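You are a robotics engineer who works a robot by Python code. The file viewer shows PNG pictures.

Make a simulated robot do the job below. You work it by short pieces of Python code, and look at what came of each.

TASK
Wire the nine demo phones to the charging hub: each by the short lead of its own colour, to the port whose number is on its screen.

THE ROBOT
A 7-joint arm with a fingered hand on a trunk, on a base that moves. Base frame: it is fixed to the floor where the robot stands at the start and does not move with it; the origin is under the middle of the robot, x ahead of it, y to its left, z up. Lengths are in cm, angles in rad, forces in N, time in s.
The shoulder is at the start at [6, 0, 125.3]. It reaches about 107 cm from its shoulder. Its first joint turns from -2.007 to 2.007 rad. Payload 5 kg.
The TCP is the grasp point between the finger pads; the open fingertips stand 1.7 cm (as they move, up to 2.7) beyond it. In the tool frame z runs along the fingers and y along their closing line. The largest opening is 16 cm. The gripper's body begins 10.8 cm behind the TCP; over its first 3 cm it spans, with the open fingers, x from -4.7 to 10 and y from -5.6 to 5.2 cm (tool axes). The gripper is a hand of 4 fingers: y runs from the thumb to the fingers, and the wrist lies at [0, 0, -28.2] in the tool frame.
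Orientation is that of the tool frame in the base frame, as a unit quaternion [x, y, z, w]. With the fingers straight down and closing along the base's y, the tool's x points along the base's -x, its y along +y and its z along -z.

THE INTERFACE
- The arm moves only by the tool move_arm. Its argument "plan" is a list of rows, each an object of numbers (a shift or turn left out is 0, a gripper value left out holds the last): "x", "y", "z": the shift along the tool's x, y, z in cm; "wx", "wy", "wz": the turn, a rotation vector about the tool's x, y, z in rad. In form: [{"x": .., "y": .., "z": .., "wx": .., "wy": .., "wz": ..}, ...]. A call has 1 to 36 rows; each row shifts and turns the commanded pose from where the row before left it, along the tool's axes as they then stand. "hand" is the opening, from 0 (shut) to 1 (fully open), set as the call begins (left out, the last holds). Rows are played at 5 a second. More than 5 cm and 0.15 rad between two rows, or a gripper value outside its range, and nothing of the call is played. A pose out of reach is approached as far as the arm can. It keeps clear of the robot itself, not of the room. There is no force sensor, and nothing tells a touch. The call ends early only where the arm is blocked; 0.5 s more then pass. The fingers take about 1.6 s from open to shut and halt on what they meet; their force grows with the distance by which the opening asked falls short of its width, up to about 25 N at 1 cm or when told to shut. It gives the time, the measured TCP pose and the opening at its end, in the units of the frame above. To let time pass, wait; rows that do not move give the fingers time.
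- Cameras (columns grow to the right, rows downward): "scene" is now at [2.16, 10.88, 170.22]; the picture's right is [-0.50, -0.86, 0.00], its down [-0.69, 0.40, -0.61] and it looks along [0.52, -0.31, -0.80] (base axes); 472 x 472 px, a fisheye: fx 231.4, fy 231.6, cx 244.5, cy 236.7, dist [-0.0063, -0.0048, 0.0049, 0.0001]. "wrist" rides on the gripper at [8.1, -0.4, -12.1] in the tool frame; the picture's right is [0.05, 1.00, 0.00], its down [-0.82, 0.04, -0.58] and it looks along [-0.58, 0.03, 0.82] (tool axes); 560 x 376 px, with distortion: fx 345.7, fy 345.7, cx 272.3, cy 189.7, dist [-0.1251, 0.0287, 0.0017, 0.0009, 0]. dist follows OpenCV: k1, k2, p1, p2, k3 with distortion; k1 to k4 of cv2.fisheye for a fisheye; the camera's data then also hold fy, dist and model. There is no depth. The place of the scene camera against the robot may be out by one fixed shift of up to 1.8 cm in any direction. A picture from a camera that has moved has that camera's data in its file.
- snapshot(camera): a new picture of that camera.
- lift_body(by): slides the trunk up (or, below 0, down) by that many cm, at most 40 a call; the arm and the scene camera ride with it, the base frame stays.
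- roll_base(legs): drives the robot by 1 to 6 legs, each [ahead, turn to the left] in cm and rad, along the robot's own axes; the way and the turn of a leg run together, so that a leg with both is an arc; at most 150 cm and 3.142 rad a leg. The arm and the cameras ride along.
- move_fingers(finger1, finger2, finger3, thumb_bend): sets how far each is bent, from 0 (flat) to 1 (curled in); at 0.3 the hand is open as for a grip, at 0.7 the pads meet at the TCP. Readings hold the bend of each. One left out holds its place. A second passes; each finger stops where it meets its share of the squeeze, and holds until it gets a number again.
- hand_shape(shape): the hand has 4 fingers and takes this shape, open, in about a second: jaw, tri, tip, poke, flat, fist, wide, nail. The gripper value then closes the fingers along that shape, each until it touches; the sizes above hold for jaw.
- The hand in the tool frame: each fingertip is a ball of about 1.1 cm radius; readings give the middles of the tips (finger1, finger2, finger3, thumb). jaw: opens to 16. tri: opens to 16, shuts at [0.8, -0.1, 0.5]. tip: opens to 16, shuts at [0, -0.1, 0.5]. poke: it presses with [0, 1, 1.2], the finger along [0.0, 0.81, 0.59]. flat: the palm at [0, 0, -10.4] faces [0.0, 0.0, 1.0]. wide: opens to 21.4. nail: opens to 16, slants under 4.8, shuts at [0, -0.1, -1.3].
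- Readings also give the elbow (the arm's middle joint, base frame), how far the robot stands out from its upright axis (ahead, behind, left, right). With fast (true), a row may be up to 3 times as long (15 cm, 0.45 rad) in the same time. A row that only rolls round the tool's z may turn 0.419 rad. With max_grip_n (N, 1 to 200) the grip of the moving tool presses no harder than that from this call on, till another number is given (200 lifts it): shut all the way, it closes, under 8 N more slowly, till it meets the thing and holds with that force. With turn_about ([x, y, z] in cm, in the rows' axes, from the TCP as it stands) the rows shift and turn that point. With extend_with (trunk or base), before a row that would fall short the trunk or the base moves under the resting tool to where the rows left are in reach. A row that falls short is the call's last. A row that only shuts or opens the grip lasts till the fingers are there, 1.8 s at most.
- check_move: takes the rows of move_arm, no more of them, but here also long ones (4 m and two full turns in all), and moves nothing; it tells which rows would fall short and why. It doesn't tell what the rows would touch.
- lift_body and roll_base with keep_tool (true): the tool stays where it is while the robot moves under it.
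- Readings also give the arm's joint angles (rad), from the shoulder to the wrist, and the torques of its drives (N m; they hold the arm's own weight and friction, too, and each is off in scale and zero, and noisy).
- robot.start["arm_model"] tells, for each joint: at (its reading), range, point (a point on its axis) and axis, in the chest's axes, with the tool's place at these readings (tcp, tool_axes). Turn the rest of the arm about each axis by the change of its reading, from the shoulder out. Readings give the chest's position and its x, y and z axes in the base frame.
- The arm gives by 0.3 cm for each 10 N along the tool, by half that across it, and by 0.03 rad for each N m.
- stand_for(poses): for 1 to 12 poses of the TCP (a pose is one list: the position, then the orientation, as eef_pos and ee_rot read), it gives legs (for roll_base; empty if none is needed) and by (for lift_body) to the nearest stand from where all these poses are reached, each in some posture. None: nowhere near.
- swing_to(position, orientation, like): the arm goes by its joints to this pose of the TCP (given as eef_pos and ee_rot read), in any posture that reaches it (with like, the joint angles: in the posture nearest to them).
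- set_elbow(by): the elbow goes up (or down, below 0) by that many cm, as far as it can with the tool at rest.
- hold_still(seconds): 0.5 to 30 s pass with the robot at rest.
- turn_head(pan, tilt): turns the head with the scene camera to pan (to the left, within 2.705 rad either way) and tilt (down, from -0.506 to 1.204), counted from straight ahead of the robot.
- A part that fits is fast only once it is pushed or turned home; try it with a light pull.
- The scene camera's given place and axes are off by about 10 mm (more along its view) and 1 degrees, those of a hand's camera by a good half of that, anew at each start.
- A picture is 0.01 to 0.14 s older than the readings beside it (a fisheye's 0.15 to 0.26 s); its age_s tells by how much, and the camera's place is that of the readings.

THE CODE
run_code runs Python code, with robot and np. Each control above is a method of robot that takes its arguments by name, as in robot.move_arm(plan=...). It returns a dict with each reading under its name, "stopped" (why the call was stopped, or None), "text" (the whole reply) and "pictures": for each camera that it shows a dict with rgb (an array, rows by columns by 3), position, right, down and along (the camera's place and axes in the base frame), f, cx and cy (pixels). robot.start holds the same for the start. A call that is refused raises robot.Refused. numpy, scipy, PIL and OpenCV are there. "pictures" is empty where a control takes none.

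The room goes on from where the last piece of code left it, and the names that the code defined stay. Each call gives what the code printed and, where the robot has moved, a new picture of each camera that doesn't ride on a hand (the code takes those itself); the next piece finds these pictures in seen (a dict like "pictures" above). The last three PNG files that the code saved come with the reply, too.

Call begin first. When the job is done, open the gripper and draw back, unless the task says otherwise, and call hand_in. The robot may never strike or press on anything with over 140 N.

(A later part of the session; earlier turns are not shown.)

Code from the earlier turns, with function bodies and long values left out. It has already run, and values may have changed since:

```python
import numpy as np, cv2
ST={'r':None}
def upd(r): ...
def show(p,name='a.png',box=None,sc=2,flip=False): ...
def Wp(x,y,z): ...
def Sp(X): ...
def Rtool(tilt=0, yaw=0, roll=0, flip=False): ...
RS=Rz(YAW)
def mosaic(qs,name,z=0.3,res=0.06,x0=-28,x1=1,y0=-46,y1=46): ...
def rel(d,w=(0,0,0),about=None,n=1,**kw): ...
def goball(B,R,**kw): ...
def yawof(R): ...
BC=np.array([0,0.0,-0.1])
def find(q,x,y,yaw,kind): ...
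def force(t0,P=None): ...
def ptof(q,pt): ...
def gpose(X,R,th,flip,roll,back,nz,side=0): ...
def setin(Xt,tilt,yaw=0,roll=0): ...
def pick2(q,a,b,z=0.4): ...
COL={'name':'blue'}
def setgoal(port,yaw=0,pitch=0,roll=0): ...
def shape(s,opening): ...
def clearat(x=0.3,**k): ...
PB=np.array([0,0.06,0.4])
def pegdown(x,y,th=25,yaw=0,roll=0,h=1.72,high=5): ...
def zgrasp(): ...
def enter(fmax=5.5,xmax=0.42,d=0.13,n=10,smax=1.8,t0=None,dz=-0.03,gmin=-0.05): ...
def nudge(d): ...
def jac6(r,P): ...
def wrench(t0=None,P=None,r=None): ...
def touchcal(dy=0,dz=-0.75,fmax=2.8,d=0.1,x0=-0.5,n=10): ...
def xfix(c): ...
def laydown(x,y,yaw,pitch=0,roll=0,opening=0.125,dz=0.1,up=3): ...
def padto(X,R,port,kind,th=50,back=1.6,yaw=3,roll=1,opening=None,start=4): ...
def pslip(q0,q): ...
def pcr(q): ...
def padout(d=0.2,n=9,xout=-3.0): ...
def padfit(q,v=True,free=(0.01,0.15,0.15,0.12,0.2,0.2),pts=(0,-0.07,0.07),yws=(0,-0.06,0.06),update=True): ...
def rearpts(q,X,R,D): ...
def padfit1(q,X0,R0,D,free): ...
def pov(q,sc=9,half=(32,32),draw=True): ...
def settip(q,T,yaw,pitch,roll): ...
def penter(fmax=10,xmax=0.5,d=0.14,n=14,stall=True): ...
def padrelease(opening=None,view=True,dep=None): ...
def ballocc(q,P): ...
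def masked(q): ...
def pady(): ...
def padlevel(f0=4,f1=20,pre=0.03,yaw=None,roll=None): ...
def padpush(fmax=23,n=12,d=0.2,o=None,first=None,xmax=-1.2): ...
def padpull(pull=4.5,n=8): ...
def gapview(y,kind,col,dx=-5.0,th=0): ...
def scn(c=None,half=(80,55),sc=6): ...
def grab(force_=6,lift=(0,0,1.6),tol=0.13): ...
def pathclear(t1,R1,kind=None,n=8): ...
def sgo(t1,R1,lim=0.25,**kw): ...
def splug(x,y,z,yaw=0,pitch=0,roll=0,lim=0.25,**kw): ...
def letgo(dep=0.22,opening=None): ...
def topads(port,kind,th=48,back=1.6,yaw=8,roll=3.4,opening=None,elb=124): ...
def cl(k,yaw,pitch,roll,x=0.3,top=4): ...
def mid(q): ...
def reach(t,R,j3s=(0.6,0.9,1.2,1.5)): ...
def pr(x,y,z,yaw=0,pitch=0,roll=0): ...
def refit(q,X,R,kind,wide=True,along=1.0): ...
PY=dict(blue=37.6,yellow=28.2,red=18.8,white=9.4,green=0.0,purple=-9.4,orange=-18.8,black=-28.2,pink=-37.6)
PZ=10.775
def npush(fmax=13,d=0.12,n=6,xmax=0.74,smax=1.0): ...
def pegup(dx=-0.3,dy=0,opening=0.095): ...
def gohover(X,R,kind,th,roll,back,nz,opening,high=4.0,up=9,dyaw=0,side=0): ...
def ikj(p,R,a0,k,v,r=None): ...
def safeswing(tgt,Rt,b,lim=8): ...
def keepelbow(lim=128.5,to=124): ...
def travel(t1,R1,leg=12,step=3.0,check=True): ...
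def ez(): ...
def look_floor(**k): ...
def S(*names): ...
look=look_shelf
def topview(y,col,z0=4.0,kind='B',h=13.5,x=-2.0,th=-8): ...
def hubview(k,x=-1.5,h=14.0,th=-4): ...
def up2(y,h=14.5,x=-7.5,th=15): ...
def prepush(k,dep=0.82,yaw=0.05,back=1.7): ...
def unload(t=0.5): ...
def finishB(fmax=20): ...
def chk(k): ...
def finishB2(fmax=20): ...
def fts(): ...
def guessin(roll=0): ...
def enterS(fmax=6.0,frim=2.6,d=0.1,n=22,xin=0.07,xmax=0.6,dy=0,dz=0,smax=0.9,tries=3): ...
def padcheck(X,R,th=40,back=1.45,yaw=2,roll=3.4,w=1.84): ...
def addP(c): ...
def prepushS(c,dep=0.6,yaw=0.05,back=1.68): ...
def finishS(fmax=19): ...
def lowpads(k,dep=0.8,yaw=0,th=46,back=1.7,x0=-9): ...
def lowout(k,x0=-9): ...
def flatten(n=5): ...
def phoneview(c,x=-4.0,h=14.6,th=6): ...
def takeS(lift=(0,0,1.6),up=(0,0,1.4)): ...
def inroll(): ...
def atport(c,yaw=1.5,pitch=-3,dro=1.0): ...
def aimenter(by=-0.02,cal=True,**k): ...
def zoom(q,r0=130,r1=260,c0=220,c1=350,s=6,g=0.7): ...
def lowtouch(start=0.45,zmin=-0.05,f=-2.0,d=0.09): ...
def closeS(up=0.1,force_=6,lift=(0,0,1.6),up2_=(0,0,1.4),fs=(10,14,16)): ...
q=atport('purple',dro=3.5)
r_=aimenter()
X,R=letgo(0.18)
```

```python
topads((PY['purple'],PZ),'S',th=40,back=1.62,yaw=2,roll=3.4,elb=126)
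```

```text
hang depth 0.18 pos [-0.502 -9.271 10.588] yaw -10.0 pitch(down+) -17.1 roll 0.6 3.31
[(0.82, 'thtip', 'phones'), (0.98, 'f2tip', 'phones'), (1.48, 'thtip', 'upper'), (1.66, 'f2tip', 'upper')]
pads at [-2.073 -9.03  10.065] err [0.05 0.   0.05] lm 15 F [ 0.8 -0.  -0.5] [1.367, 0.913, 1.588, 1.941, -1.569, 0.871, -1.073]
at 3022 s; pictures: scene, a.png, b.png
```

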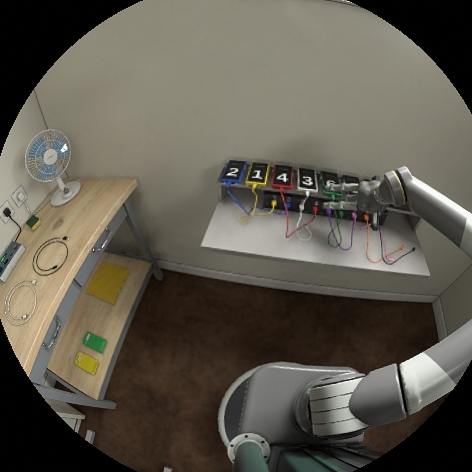

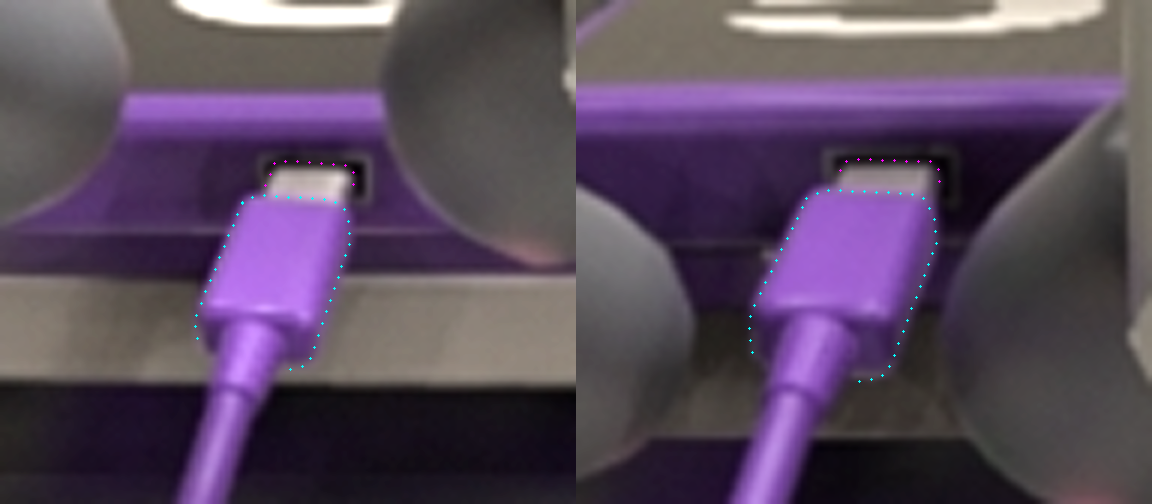

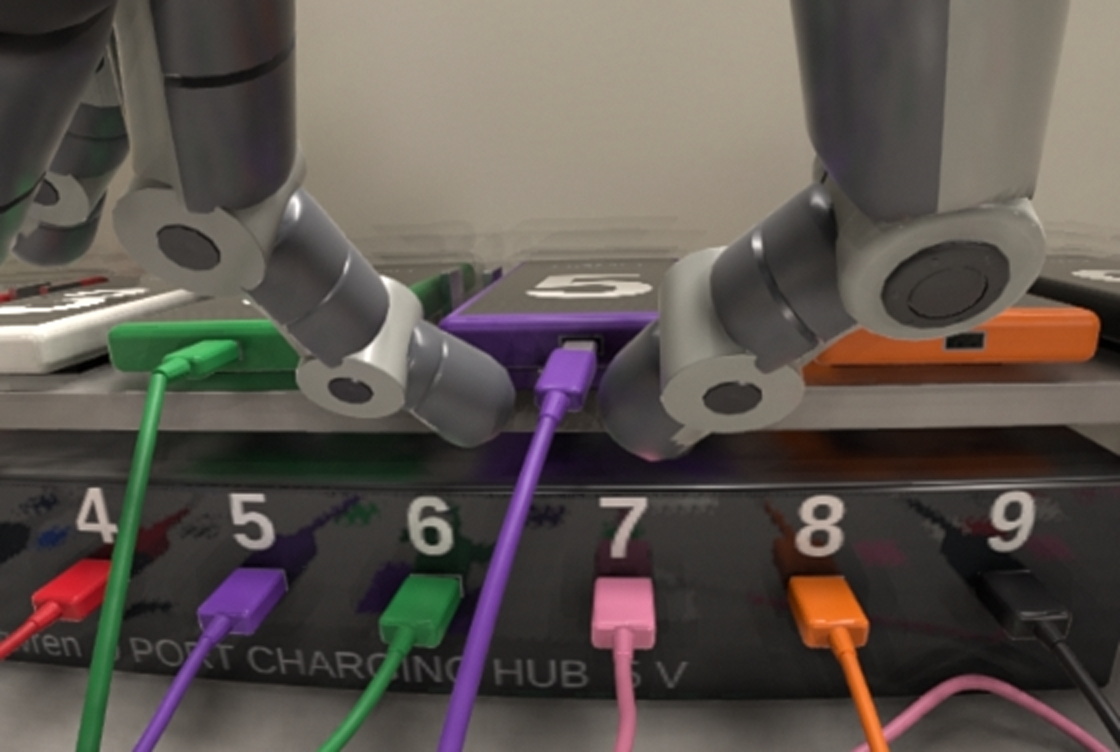

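```python
r_=finishS(fmax=18); addP('purple')
```

```text
shut [-2.088 -9.036 10.057] 0.63 level [-2.182 -9.31  10.762] 0.58 F [-1.  -0.1  1.5] [0.0, 0.69, 0.0, 0.68] 0.04
 push lm 15 [-2.111 -9.291 10.732] F [2.5 0.3 2. ] slip [ 0.5 -0.1  1. ] f3 2.85
 push lm 15 [-2.043 -9.355 10.754] F [ 5.5 -1.1  1.7] slip [ 0.5 -0.2  1. ] f3 2.82
 push lm 15 [-1.919 -9.341 10.76 ] F [ 6.8 -0.7  2.4] slip [ 1.  -0.5  1. ] f3 2.78
 push lm 15 [-1.815 -9.343 10.759] F [ 9.8 -0.6  2.4] slip [ 1.5 -0.5  1. ] f3 2.74
 push lm 15 [-1.559 -9.344 10.744] F [10.2 -0.1  1.1] slip [ 1.7 -0.6  1. ] f3 2.63
 push lm 15 [-1.443 -9.361 10.818] F [11.6 -0.   1.5] slip [1.2 0.9 1. ] f3 2.67
 push lm 15 [-1.408 -9.376 10.78 ] F [14.9  0.4  2.5] slip [1.5 0.  1. ] f3 2.63
 push lm 14 [-1.392 -9.401 10.758] F [17.6  1.3  1.2] slip [ 2.  -0.4  1. ] f3 2.64
 push lm 15 [-1.383 -9.34  10.777] F [24.4  0.7  2.6] slip [ 0.7 -0.3  1. ] f3 2.65
 unload [-1.2 -0.9  2.4]
hang depth 0.75 pos [ 0.029 -9.404 10.782] yaw -0.9 pitch(down+) -0.1 roll -0.4 1.59
at 3038 s; pictures: scene, c.png, a.png, b.png
```

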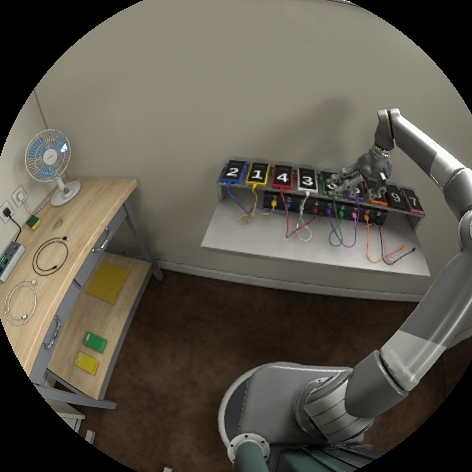

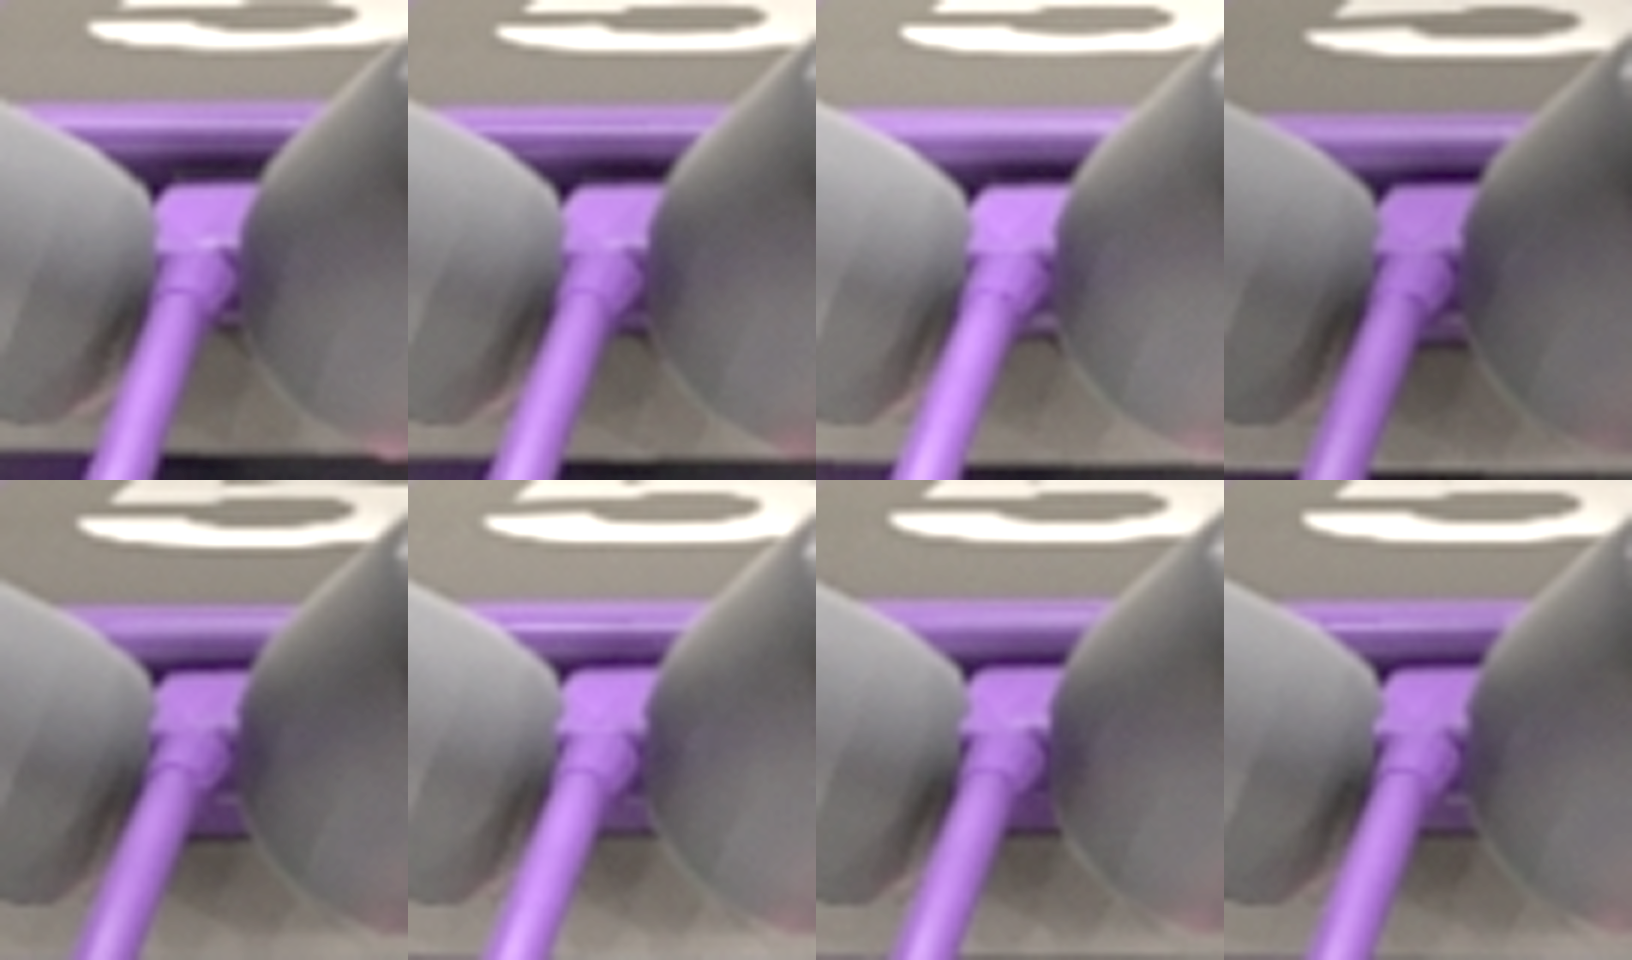

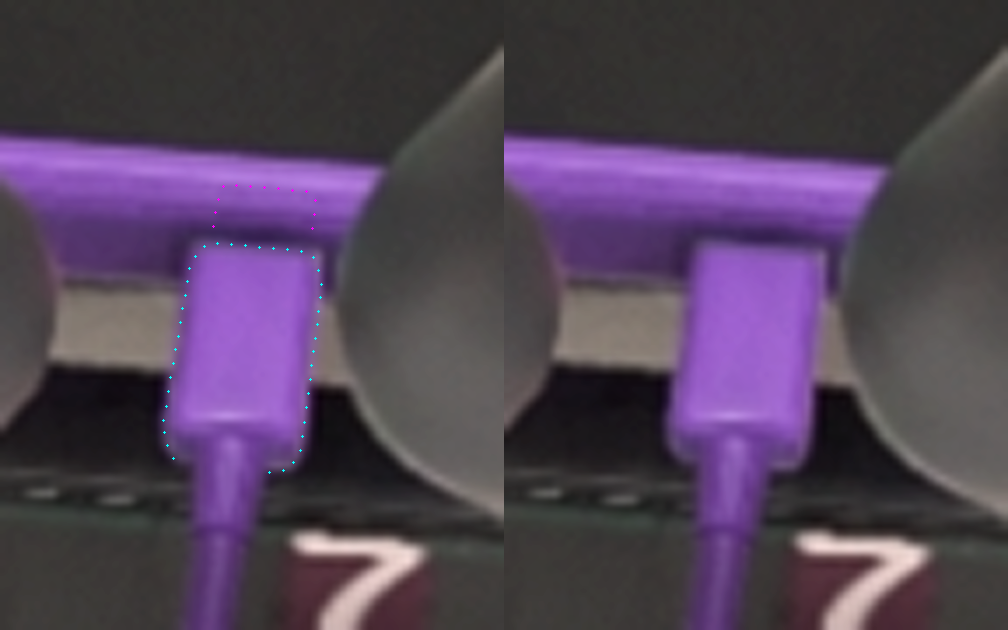

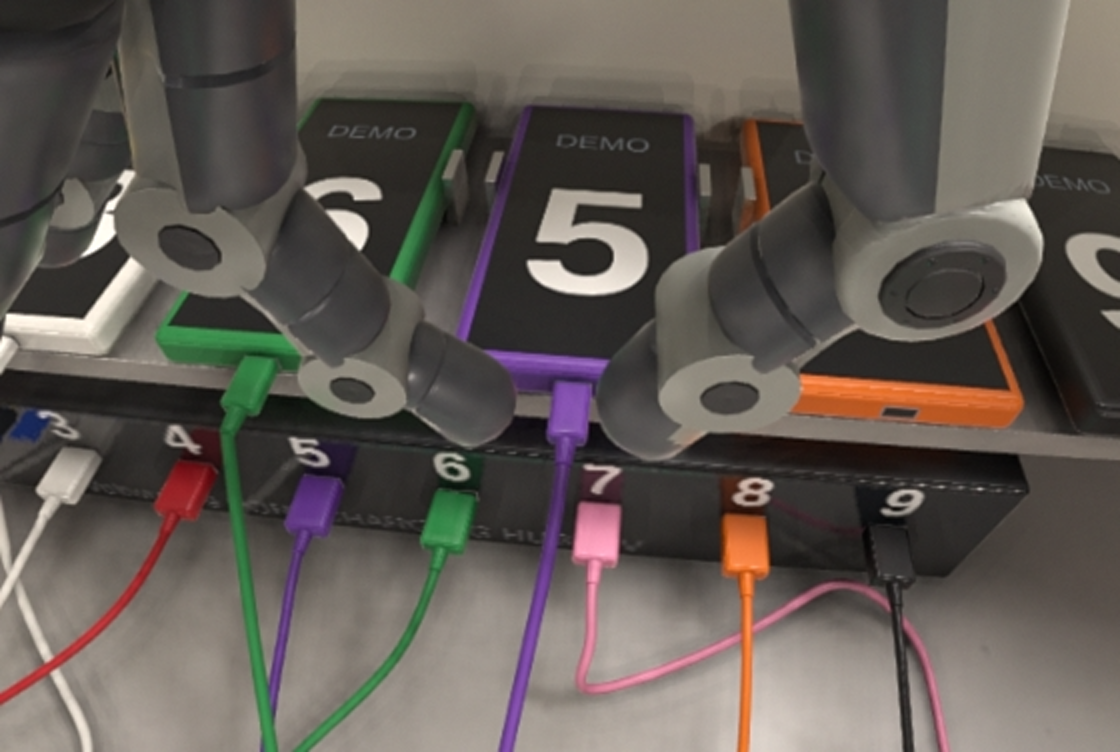

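```python
up2(-12,h=16.5)
travel(*(lambda B,Rt:(B-Rt@BC,Rt))(Wp(-15,-28,15),Rtool(-0.05,0,0)),step=2.5); upd(robot.hand_shape(shape='wide')); q=look(); mosaic([q],'a.png',res=0.035,x0=-25,x1=1,y0=-45,y1=-8); show(q,'b.png',flip=True); print(ST['r']['joint angles'],q['nlm'])
```

```text
[1.223, 0.77, 1.253, 1.312, -1.363, 1.946, -2.239] 6
at 3043 s; pictures: scene, a.png, b.png
```

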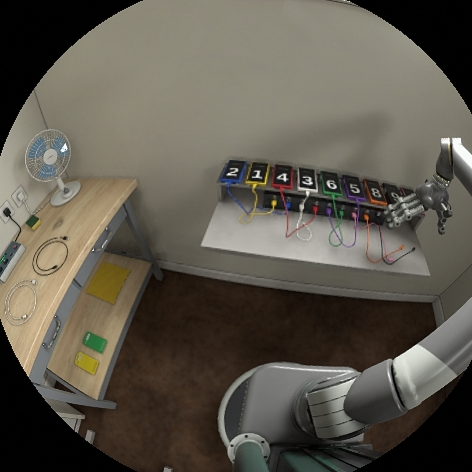

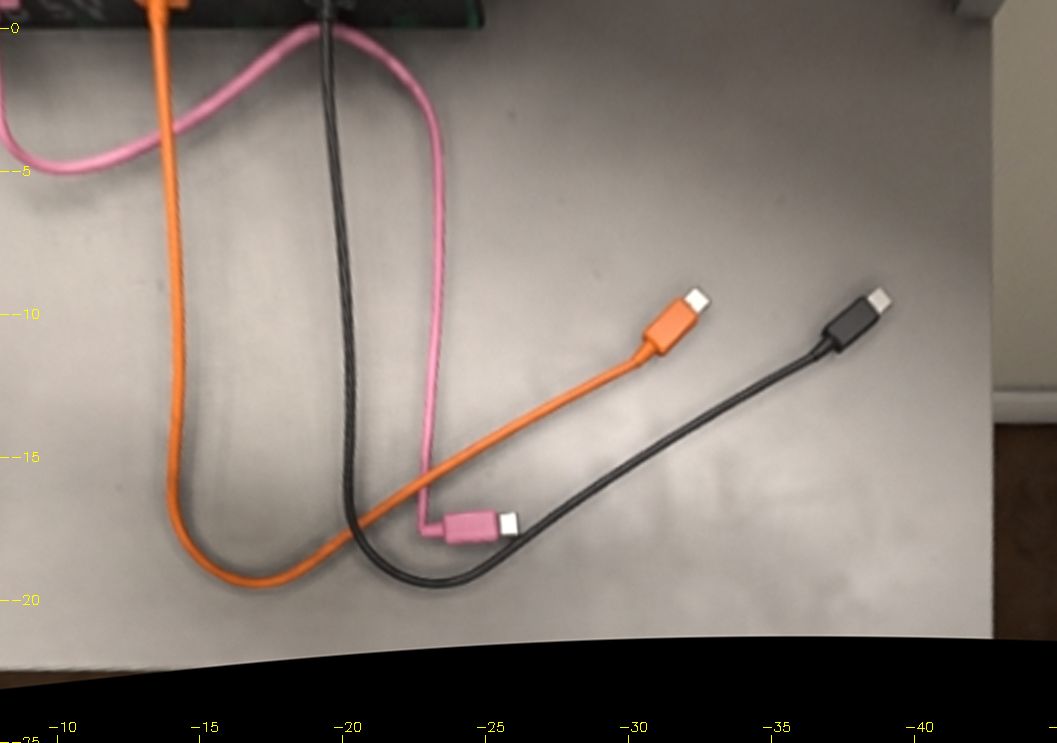

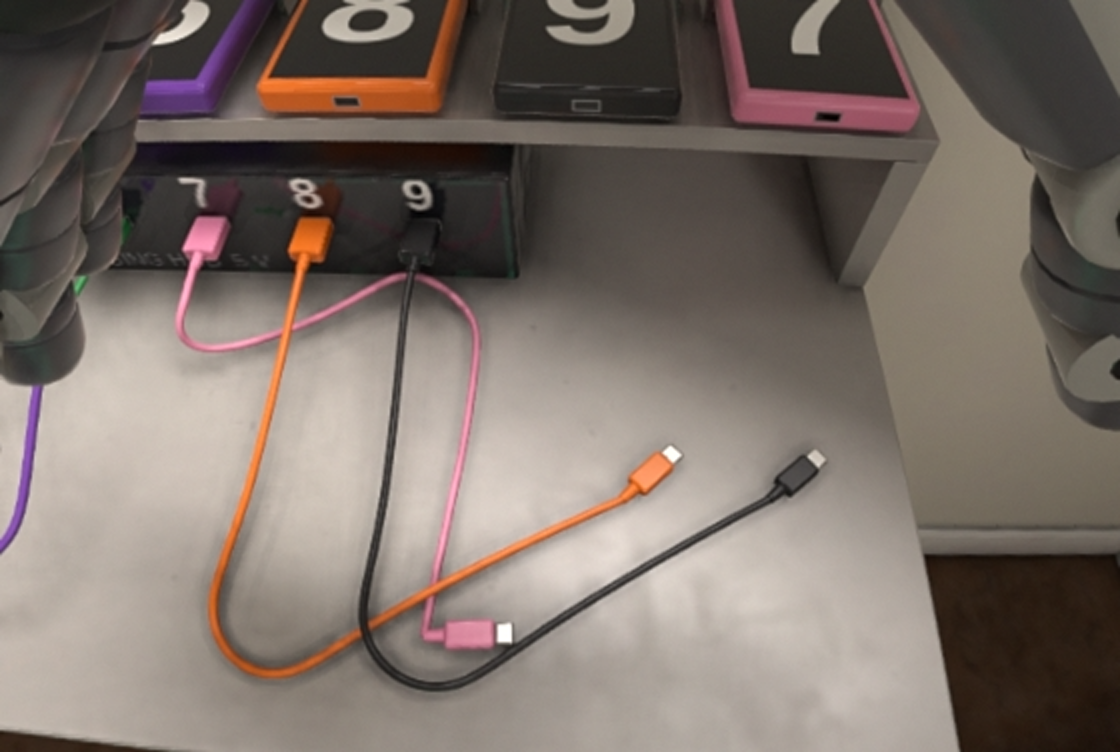

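```python
q=pegdown(-10.2,-35.0,th=20,yaw=0,h=1.64,high=4); show(q,'a.png',flip=True)
def pegpath(pts,h=1.64,step=0.6):
    q=ST['q']
    for (x,y) in pts:
        p=ptof(q,PB); F=force(ST['t0']); dz=np.clip(h-p[2],-0.08,0.12) if F[2]>-3 else 0.08
        d=np.array([x-p[0],y-p[1],dz]); rel(d,n=max(1,int(np.ceil(np.hypot(d[0],d[1])/step)))); q=look(); print(' peg',q['nlm'],ptof(q,PB),force(ST['t0']).round(1))
    return q
q=pegpath([(-11.8,-36.0),(-13.5,-36.8),(-15.3,-37.4)]); show(q,'b.png',flip=True)
```

```text
peg 0 [-10.093 -35.171   1.785] [ 0.9  0.  -0.9]
 peg 0 [-10.344 -35.035   1.655] [ 0.6  0.8 -0.2]
 peg 0 [-11.642 -35.968   1.662] [ 0.7  1.  -1.1]
 peg 0 [-13.456 -36.613   1.642] [ 1.1  0.6 -2.1]
 peg 0 [-15.581 -37.478   1.555] [ 0.8  0.7 -2.1]
at 3053 s; pictures: scene, a.png, b.png
```

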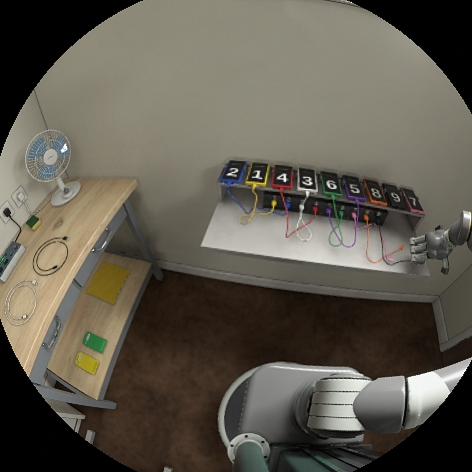

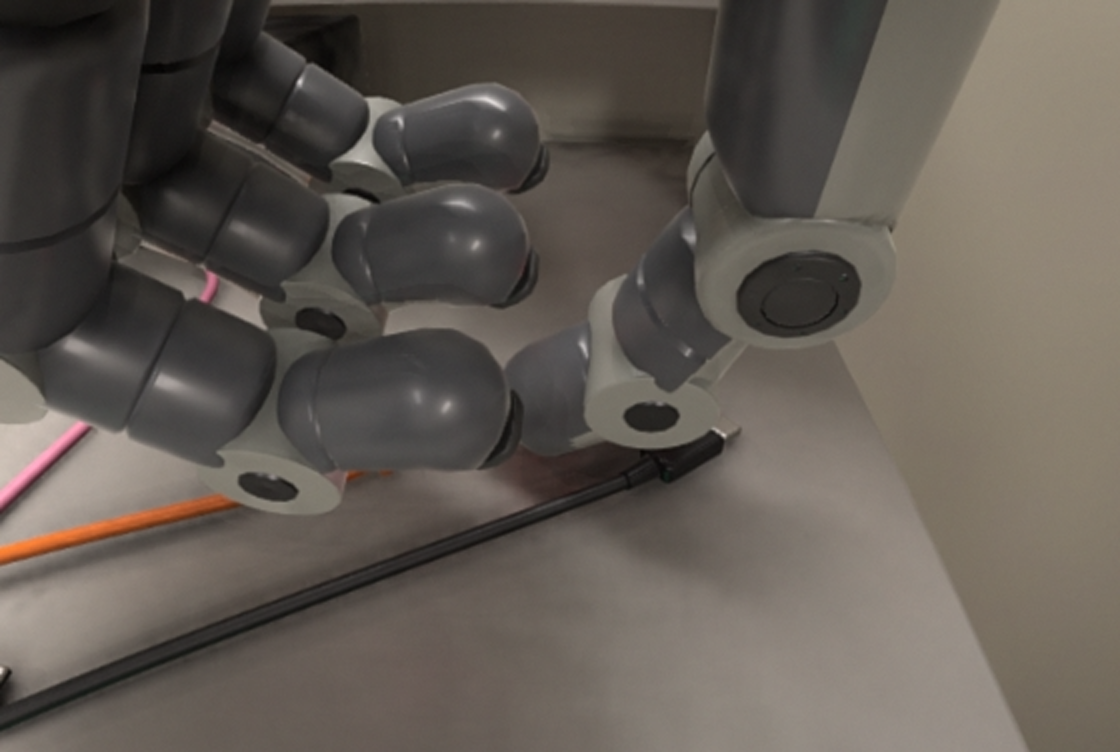

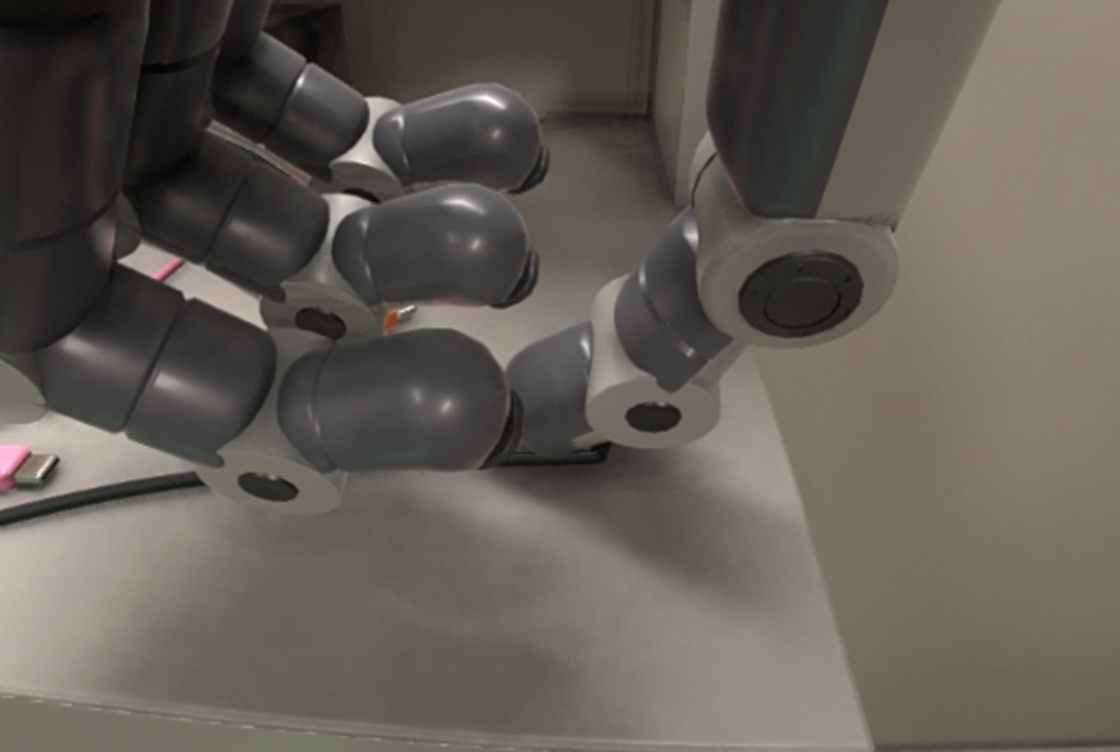

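```python
q=pegpath([(-17.0,-37.3),(-18.6,-37.1)])
def pegoff(d=(0.5,0,0.3),view=(-15,-28),y0=-45,y1=-8):
    rel(d); rel((d[0]*0.3,d[1]*0.3,1.8)); rel((0,0,7),n=2)
    goball(Wp(view[0],view[1],15),Rtool(-0.05,0,0)); upd(robot.hand_shape(shape='wide')); q=look(); mosaic([q],'a.png',res=0.035,x0=-25,x1=1,y0=y0,y1=y1); show(q,'b.png',flip=True); return q
q=pegoff((0.2,0.3,0.4))
```

```text
peg 0 [-16.934 -37.425   1.641] [ 1.8  0.5 -3.2]
 peg 0 [-18.448 -37.083   1.862] [ 1.8  0.6 -3.8]
at 3059 s; pictures: scene, a.png, b.png
```

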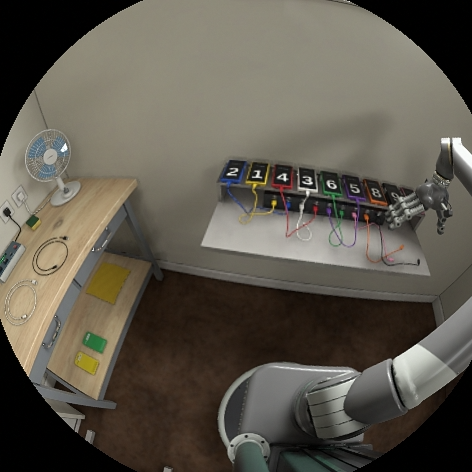

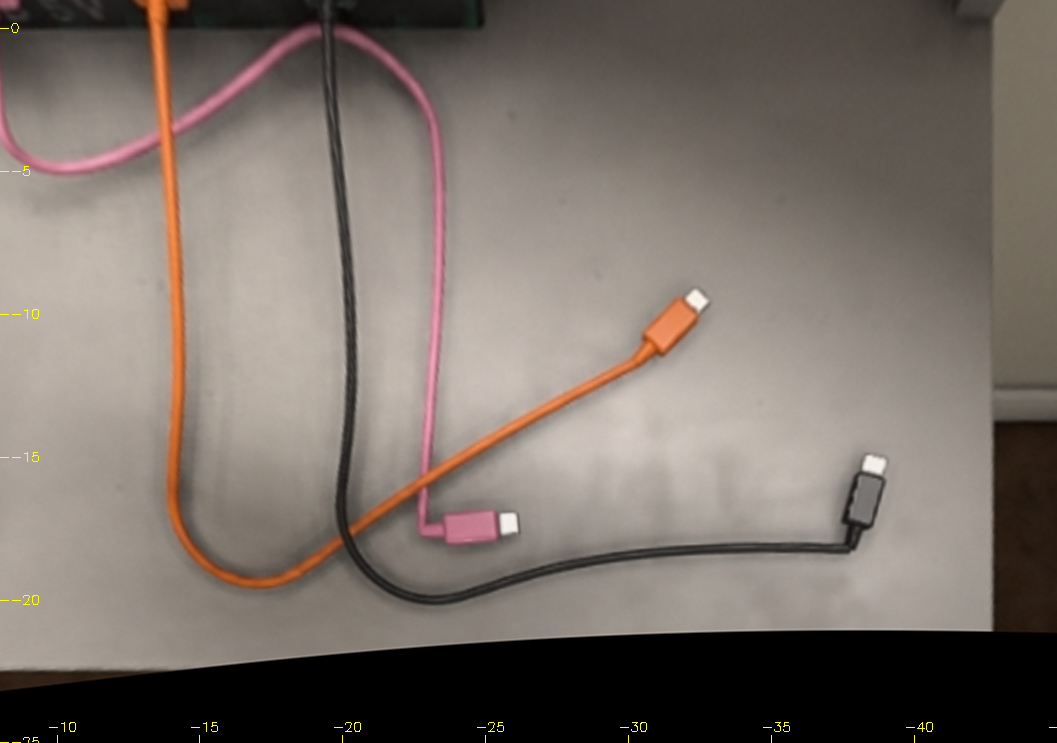

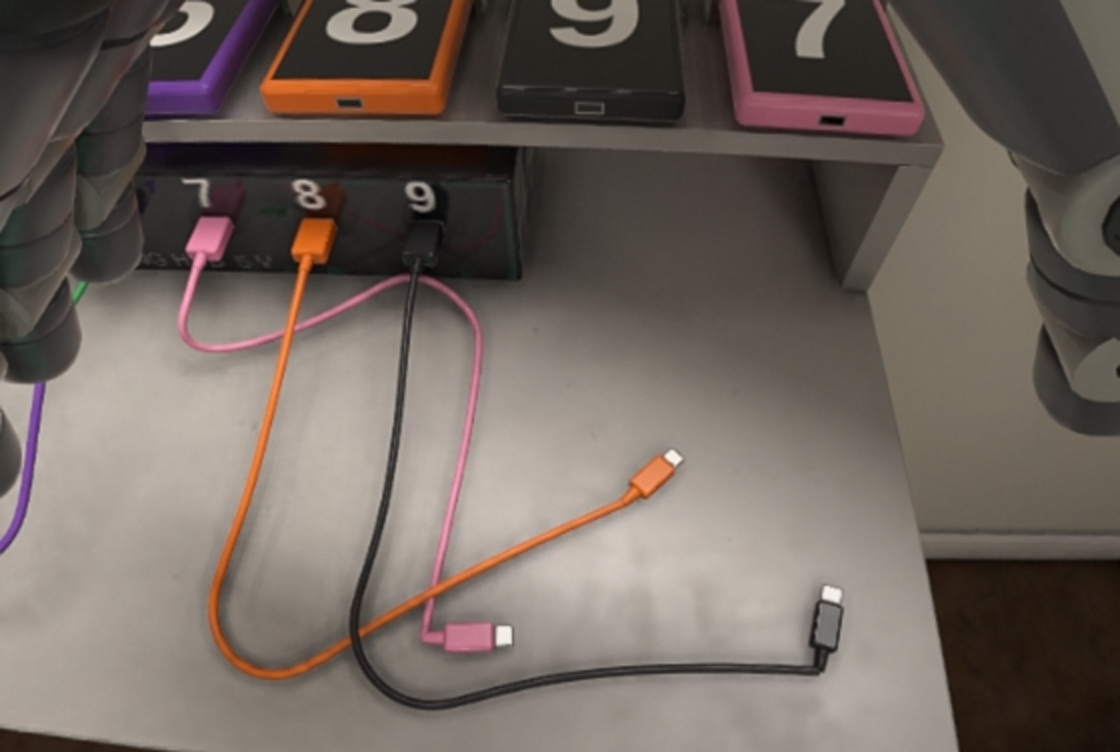

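```python
q=pegdown(-10.3,-28.4,th=20,yaw=0,h=1.64,high=4); show(q,'c.png',flip=True)
q=pegpath([(-11.8,-29.1),(-13.3,-29.7),(-14.8,-30.1)])
q=pegoff((0.3,0.2,0.4))
```

```text
peg 0 [-10.12  -28.258   2.277] [-0.2 -0.2  0.6]
 peg 0 [-10.281 -28.505   1.605] [-0.6  0.3 -3. ]
 peg 0 [-10.281 -28.515   1.61 ] [-0.6  0.  -0.3]
 peg 0 [-11.792 -29.169   1.708] [-0.4 -0.1 -0.8]
 peg 0 [-13.349 -29.713   1.59 ] [-0.5  0.2 -0.9]
 peg 0 [-14.764 -30.004   1.658] [ 0.6  0.1 -1.8]
at 3073 s; pictures: scene, c.png, a.png, b.png
```

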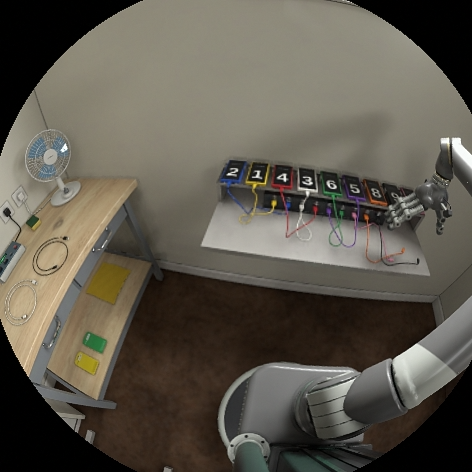

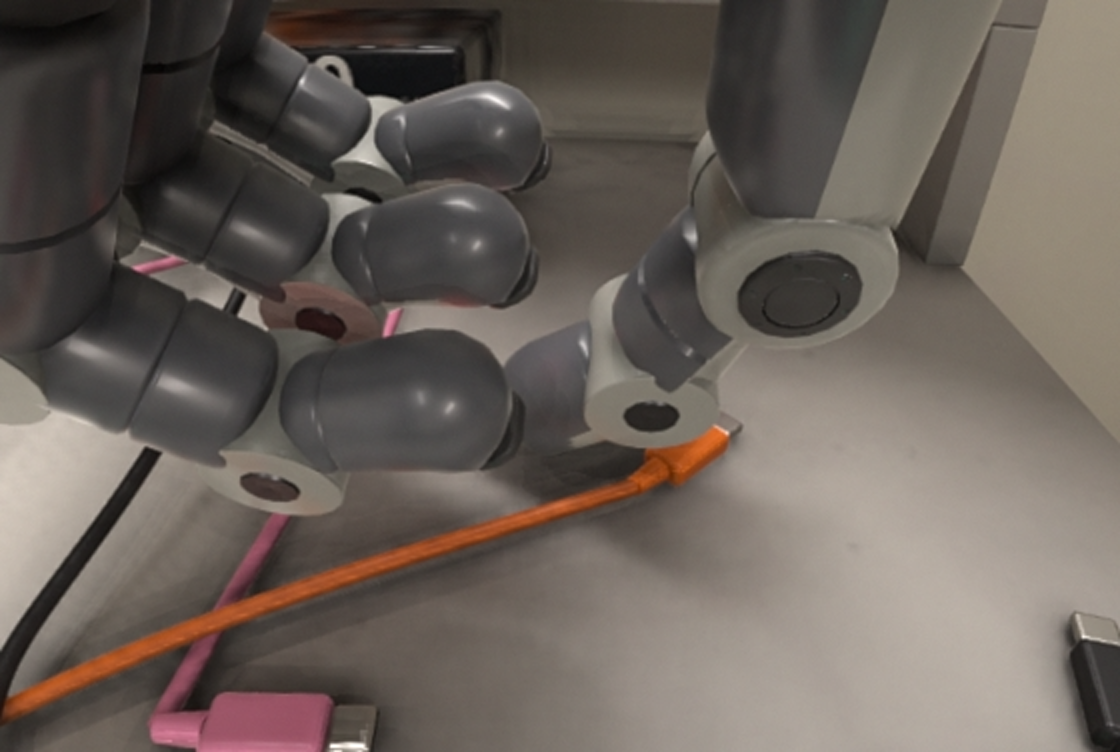

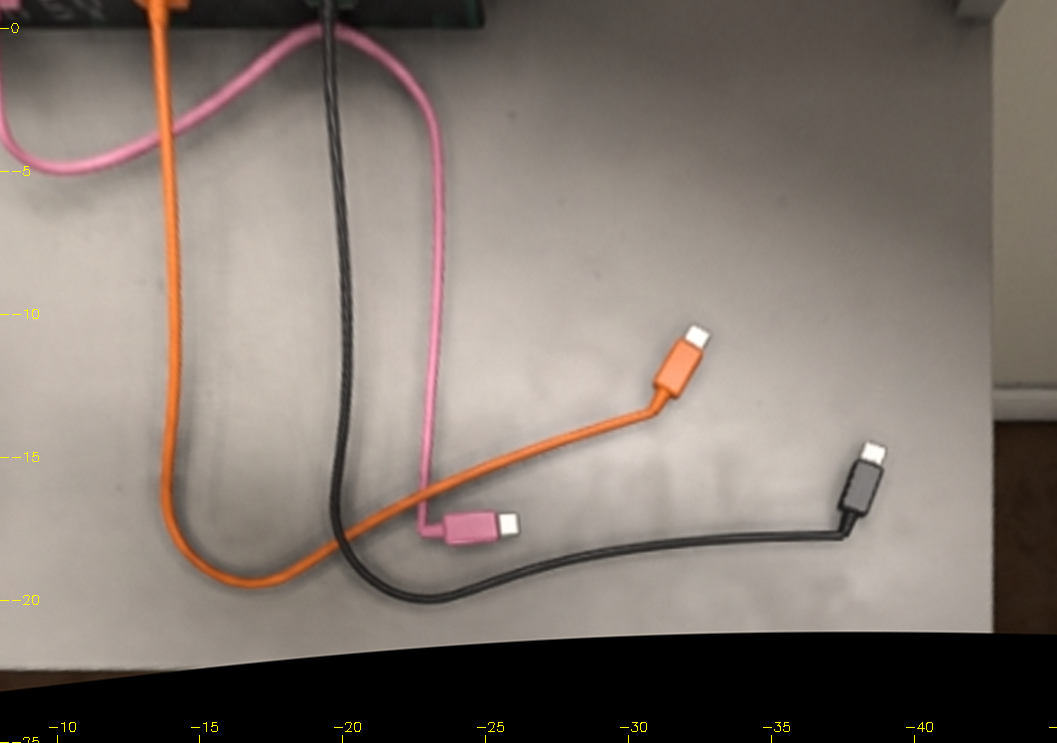

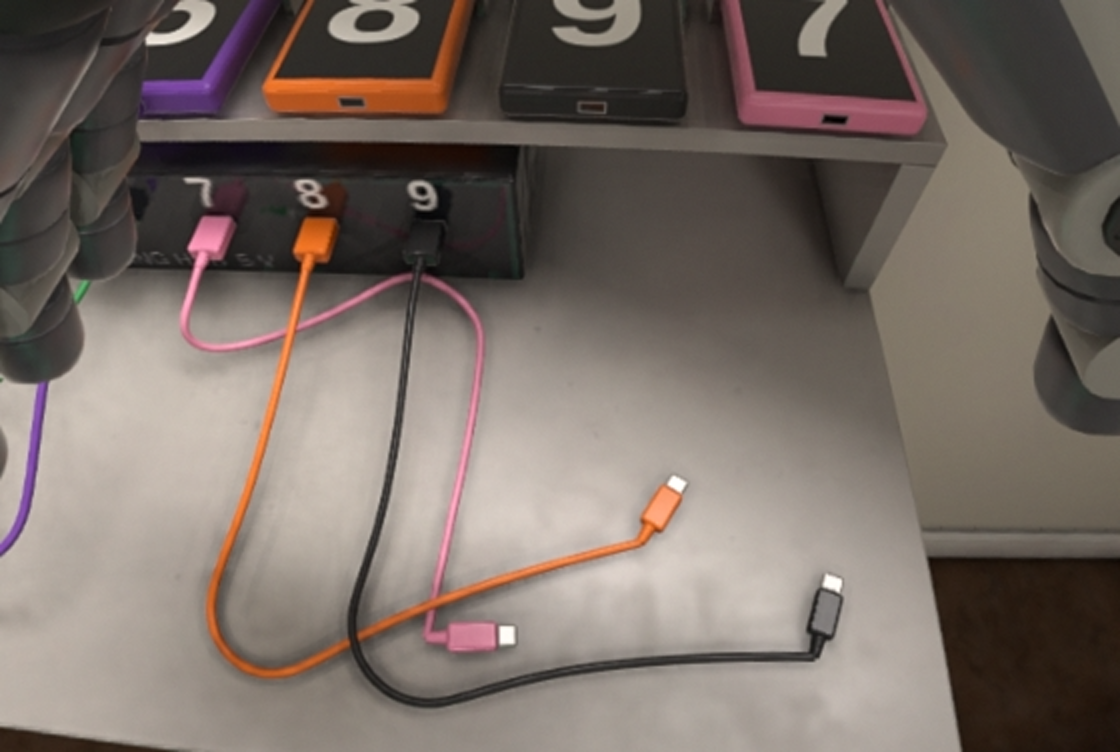

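```python
COL['name']='orange'
x,y,yaw=pick2(q,(654,523),(672,492),z=0.55); print(x,y,yaw)
X,R=find(q,x,y,yaw,'S')
shape('nail',0.1)
dy_=-6-np.degrees(yawof(RS.T@R)) if False else 21
ST['G']=dict(kind='S',dyaw=dy_); B,Rt=gpose(X,R,8,False,2,1.35,0.2); print(Sp(B),[Sp(B-Rt@BC+Rt@np.array(f)) for f in ST['r']['fingertips']])
X,R=gohover(X,R,'S',8,2.0,1.35,0.19,0.1,dyaw=dy_)
```

```text
-11.264410969763274 -32.14941535969558 -28.830070033250138
found pos [-11.123 -32.156   0.299] yaw -27.8 pitch(down+) 10.4 roll 0.1 6.06
[-12.316 -31.526   0.2  ] [array([-13.957, -19.075,   1.369]), array([-12.282, -29.97 ,   1.405]), array([ -8.044, -19.656,   2.29 ]), array([-12.841, -33.707,   1.551])]
[[(0.49, 'f1', 'shelf'), (0.74, 'th', 'shelf')], [(4.15, 'f3', 'H9r'), (4.49, 'f1', 'shelf')]]
[1.358, 0.885, 1.333, 1.424, -1.307, 1.597, -1.963]
far  pos [-11.149 -32.086   0.317] yaw -26.8 pitch(down+) 7.5 roll 0.0 7.33
near pos [-11.204 -32.245   0.317] yaw -27.9 pitch(down+) 4.7 roll 0.1 6.53
hover lm 0 N [-12.362 -31.559   1.191] tq [-23.14, 10.13, -7.12, 0.24, -0.18, -0.13] f2 [1.74, -1.14] th [-2.16, -1.35] idle [12.2, -1.27] [12.44, -1.56] w 1.61
at 3081 s; pictures: scene, a.png, b.png
```

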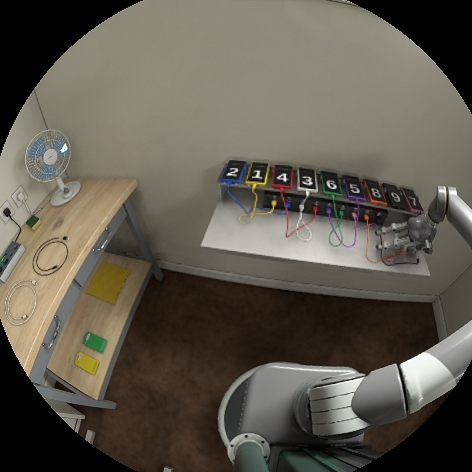

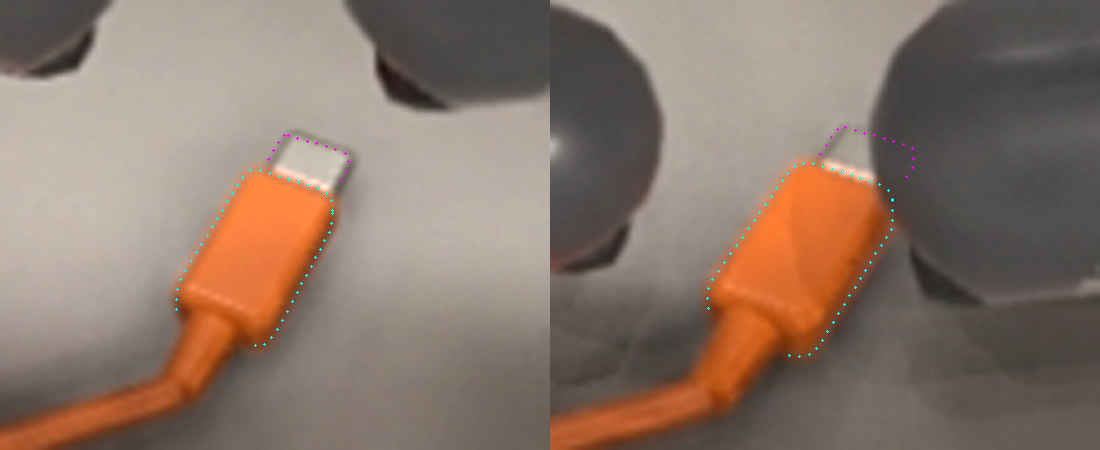

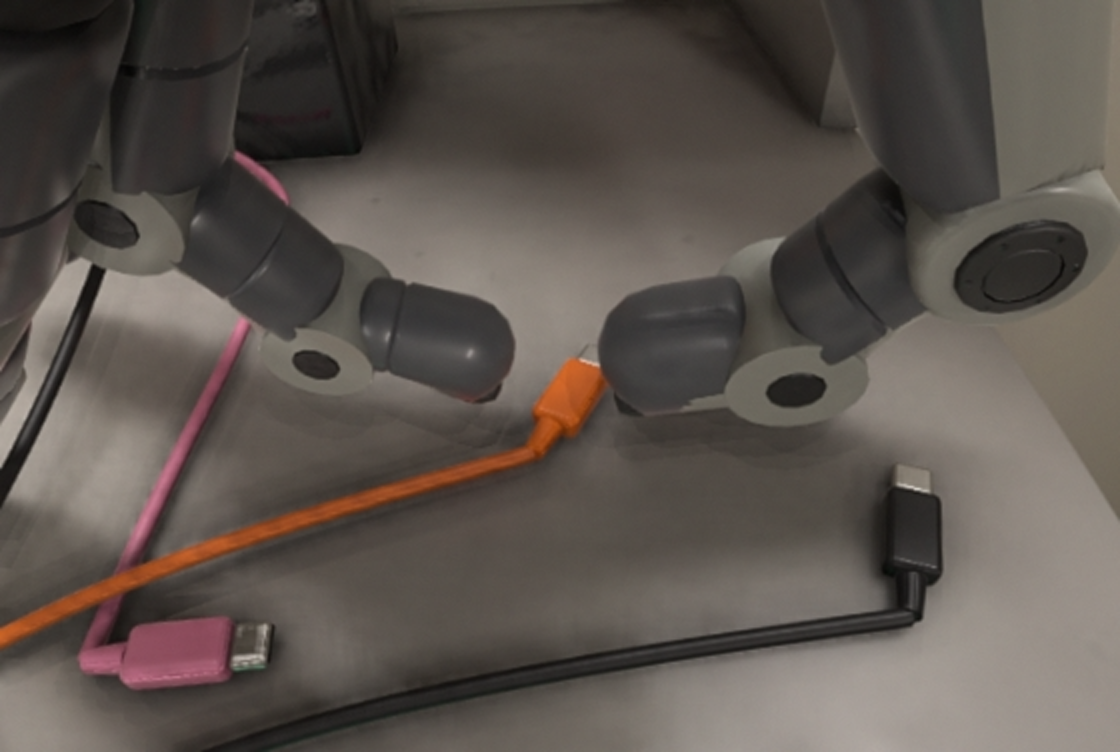

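```python
q,F=lowtouch(start=0.5,zmin=0.0); print(ST['r']['fingertips'])
```

```text
low lm 0 N [-12.295 -31.534   0.372] err [-0.02 -0.04  0.13] F [ 0.6 -0.1 -1.6] plug z 0.33
 low lm 0 N [-12.284 -31.503   0.235] err [-0.02 -0.08  0.26] F [ 0.6  0.  -1.3] plug z 0.33
 low lm 0 N [-12.179 -31.537   0.243] err [-0.16 -0.06  0.26] F [ 0.7  0.1 -1.4] plug z 0.34
 low lm 0 N [-12.181 -31.523   0.176] err [0.07 0.03 0.32] F [ 0.2  0.4 -1.6] plug z 0.34
 low lm 0 N [-12.234 -31.538   0.001] err [0.09 0.09 0.5 ] F [ 0.8  0.4 -2.5] plug z 0.35
[[2.98, 12.2, -1.27], [0.01, 1.74, -1.14], [-3.04, 12.44, -1.56], [-0.1, -2.16, -1.35]]
at 3084 s; pictures: scene, a.png
```

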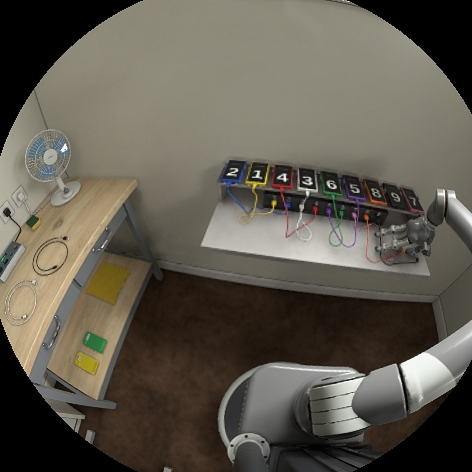

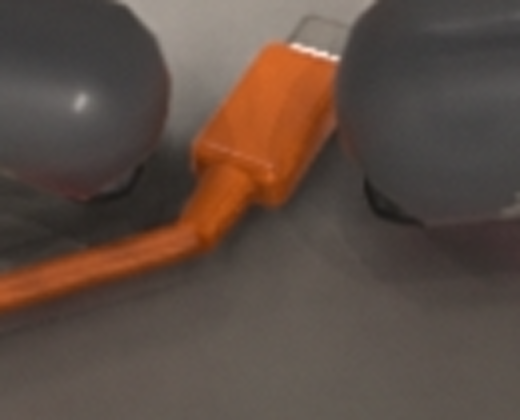

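```python
q=closeS(up=0.1)
```

```text
N [-12.235 -31.538   0.01 ] [-0.2  0.2 -0.7]
f2 [1.23, -1.17] th [-1.66, -1.45] gap 0.59 [ 0.9 -0.5 -2.8]
width 0.49 0.35 held True f2 [1.13, -1.15] th [-1.66, -1.45] gap 0.49
f2 [1.11, -1.09] th [-1.53, -1.33] gap 0.34
  infit in tool [-1.388 -0.101 -0.035] tilt 11.2 yaw -1.9 roll -3.6 5.32 reg 0.98
  infit in tool [-1.406 -0.1   -0.013] tilt 11.0 yaw -1.8 roll -3.6 5.34 reg 0.98
zp -0.28706309880323083
at 3092 s; pictures: scene, c.png, a.png, b.png
```

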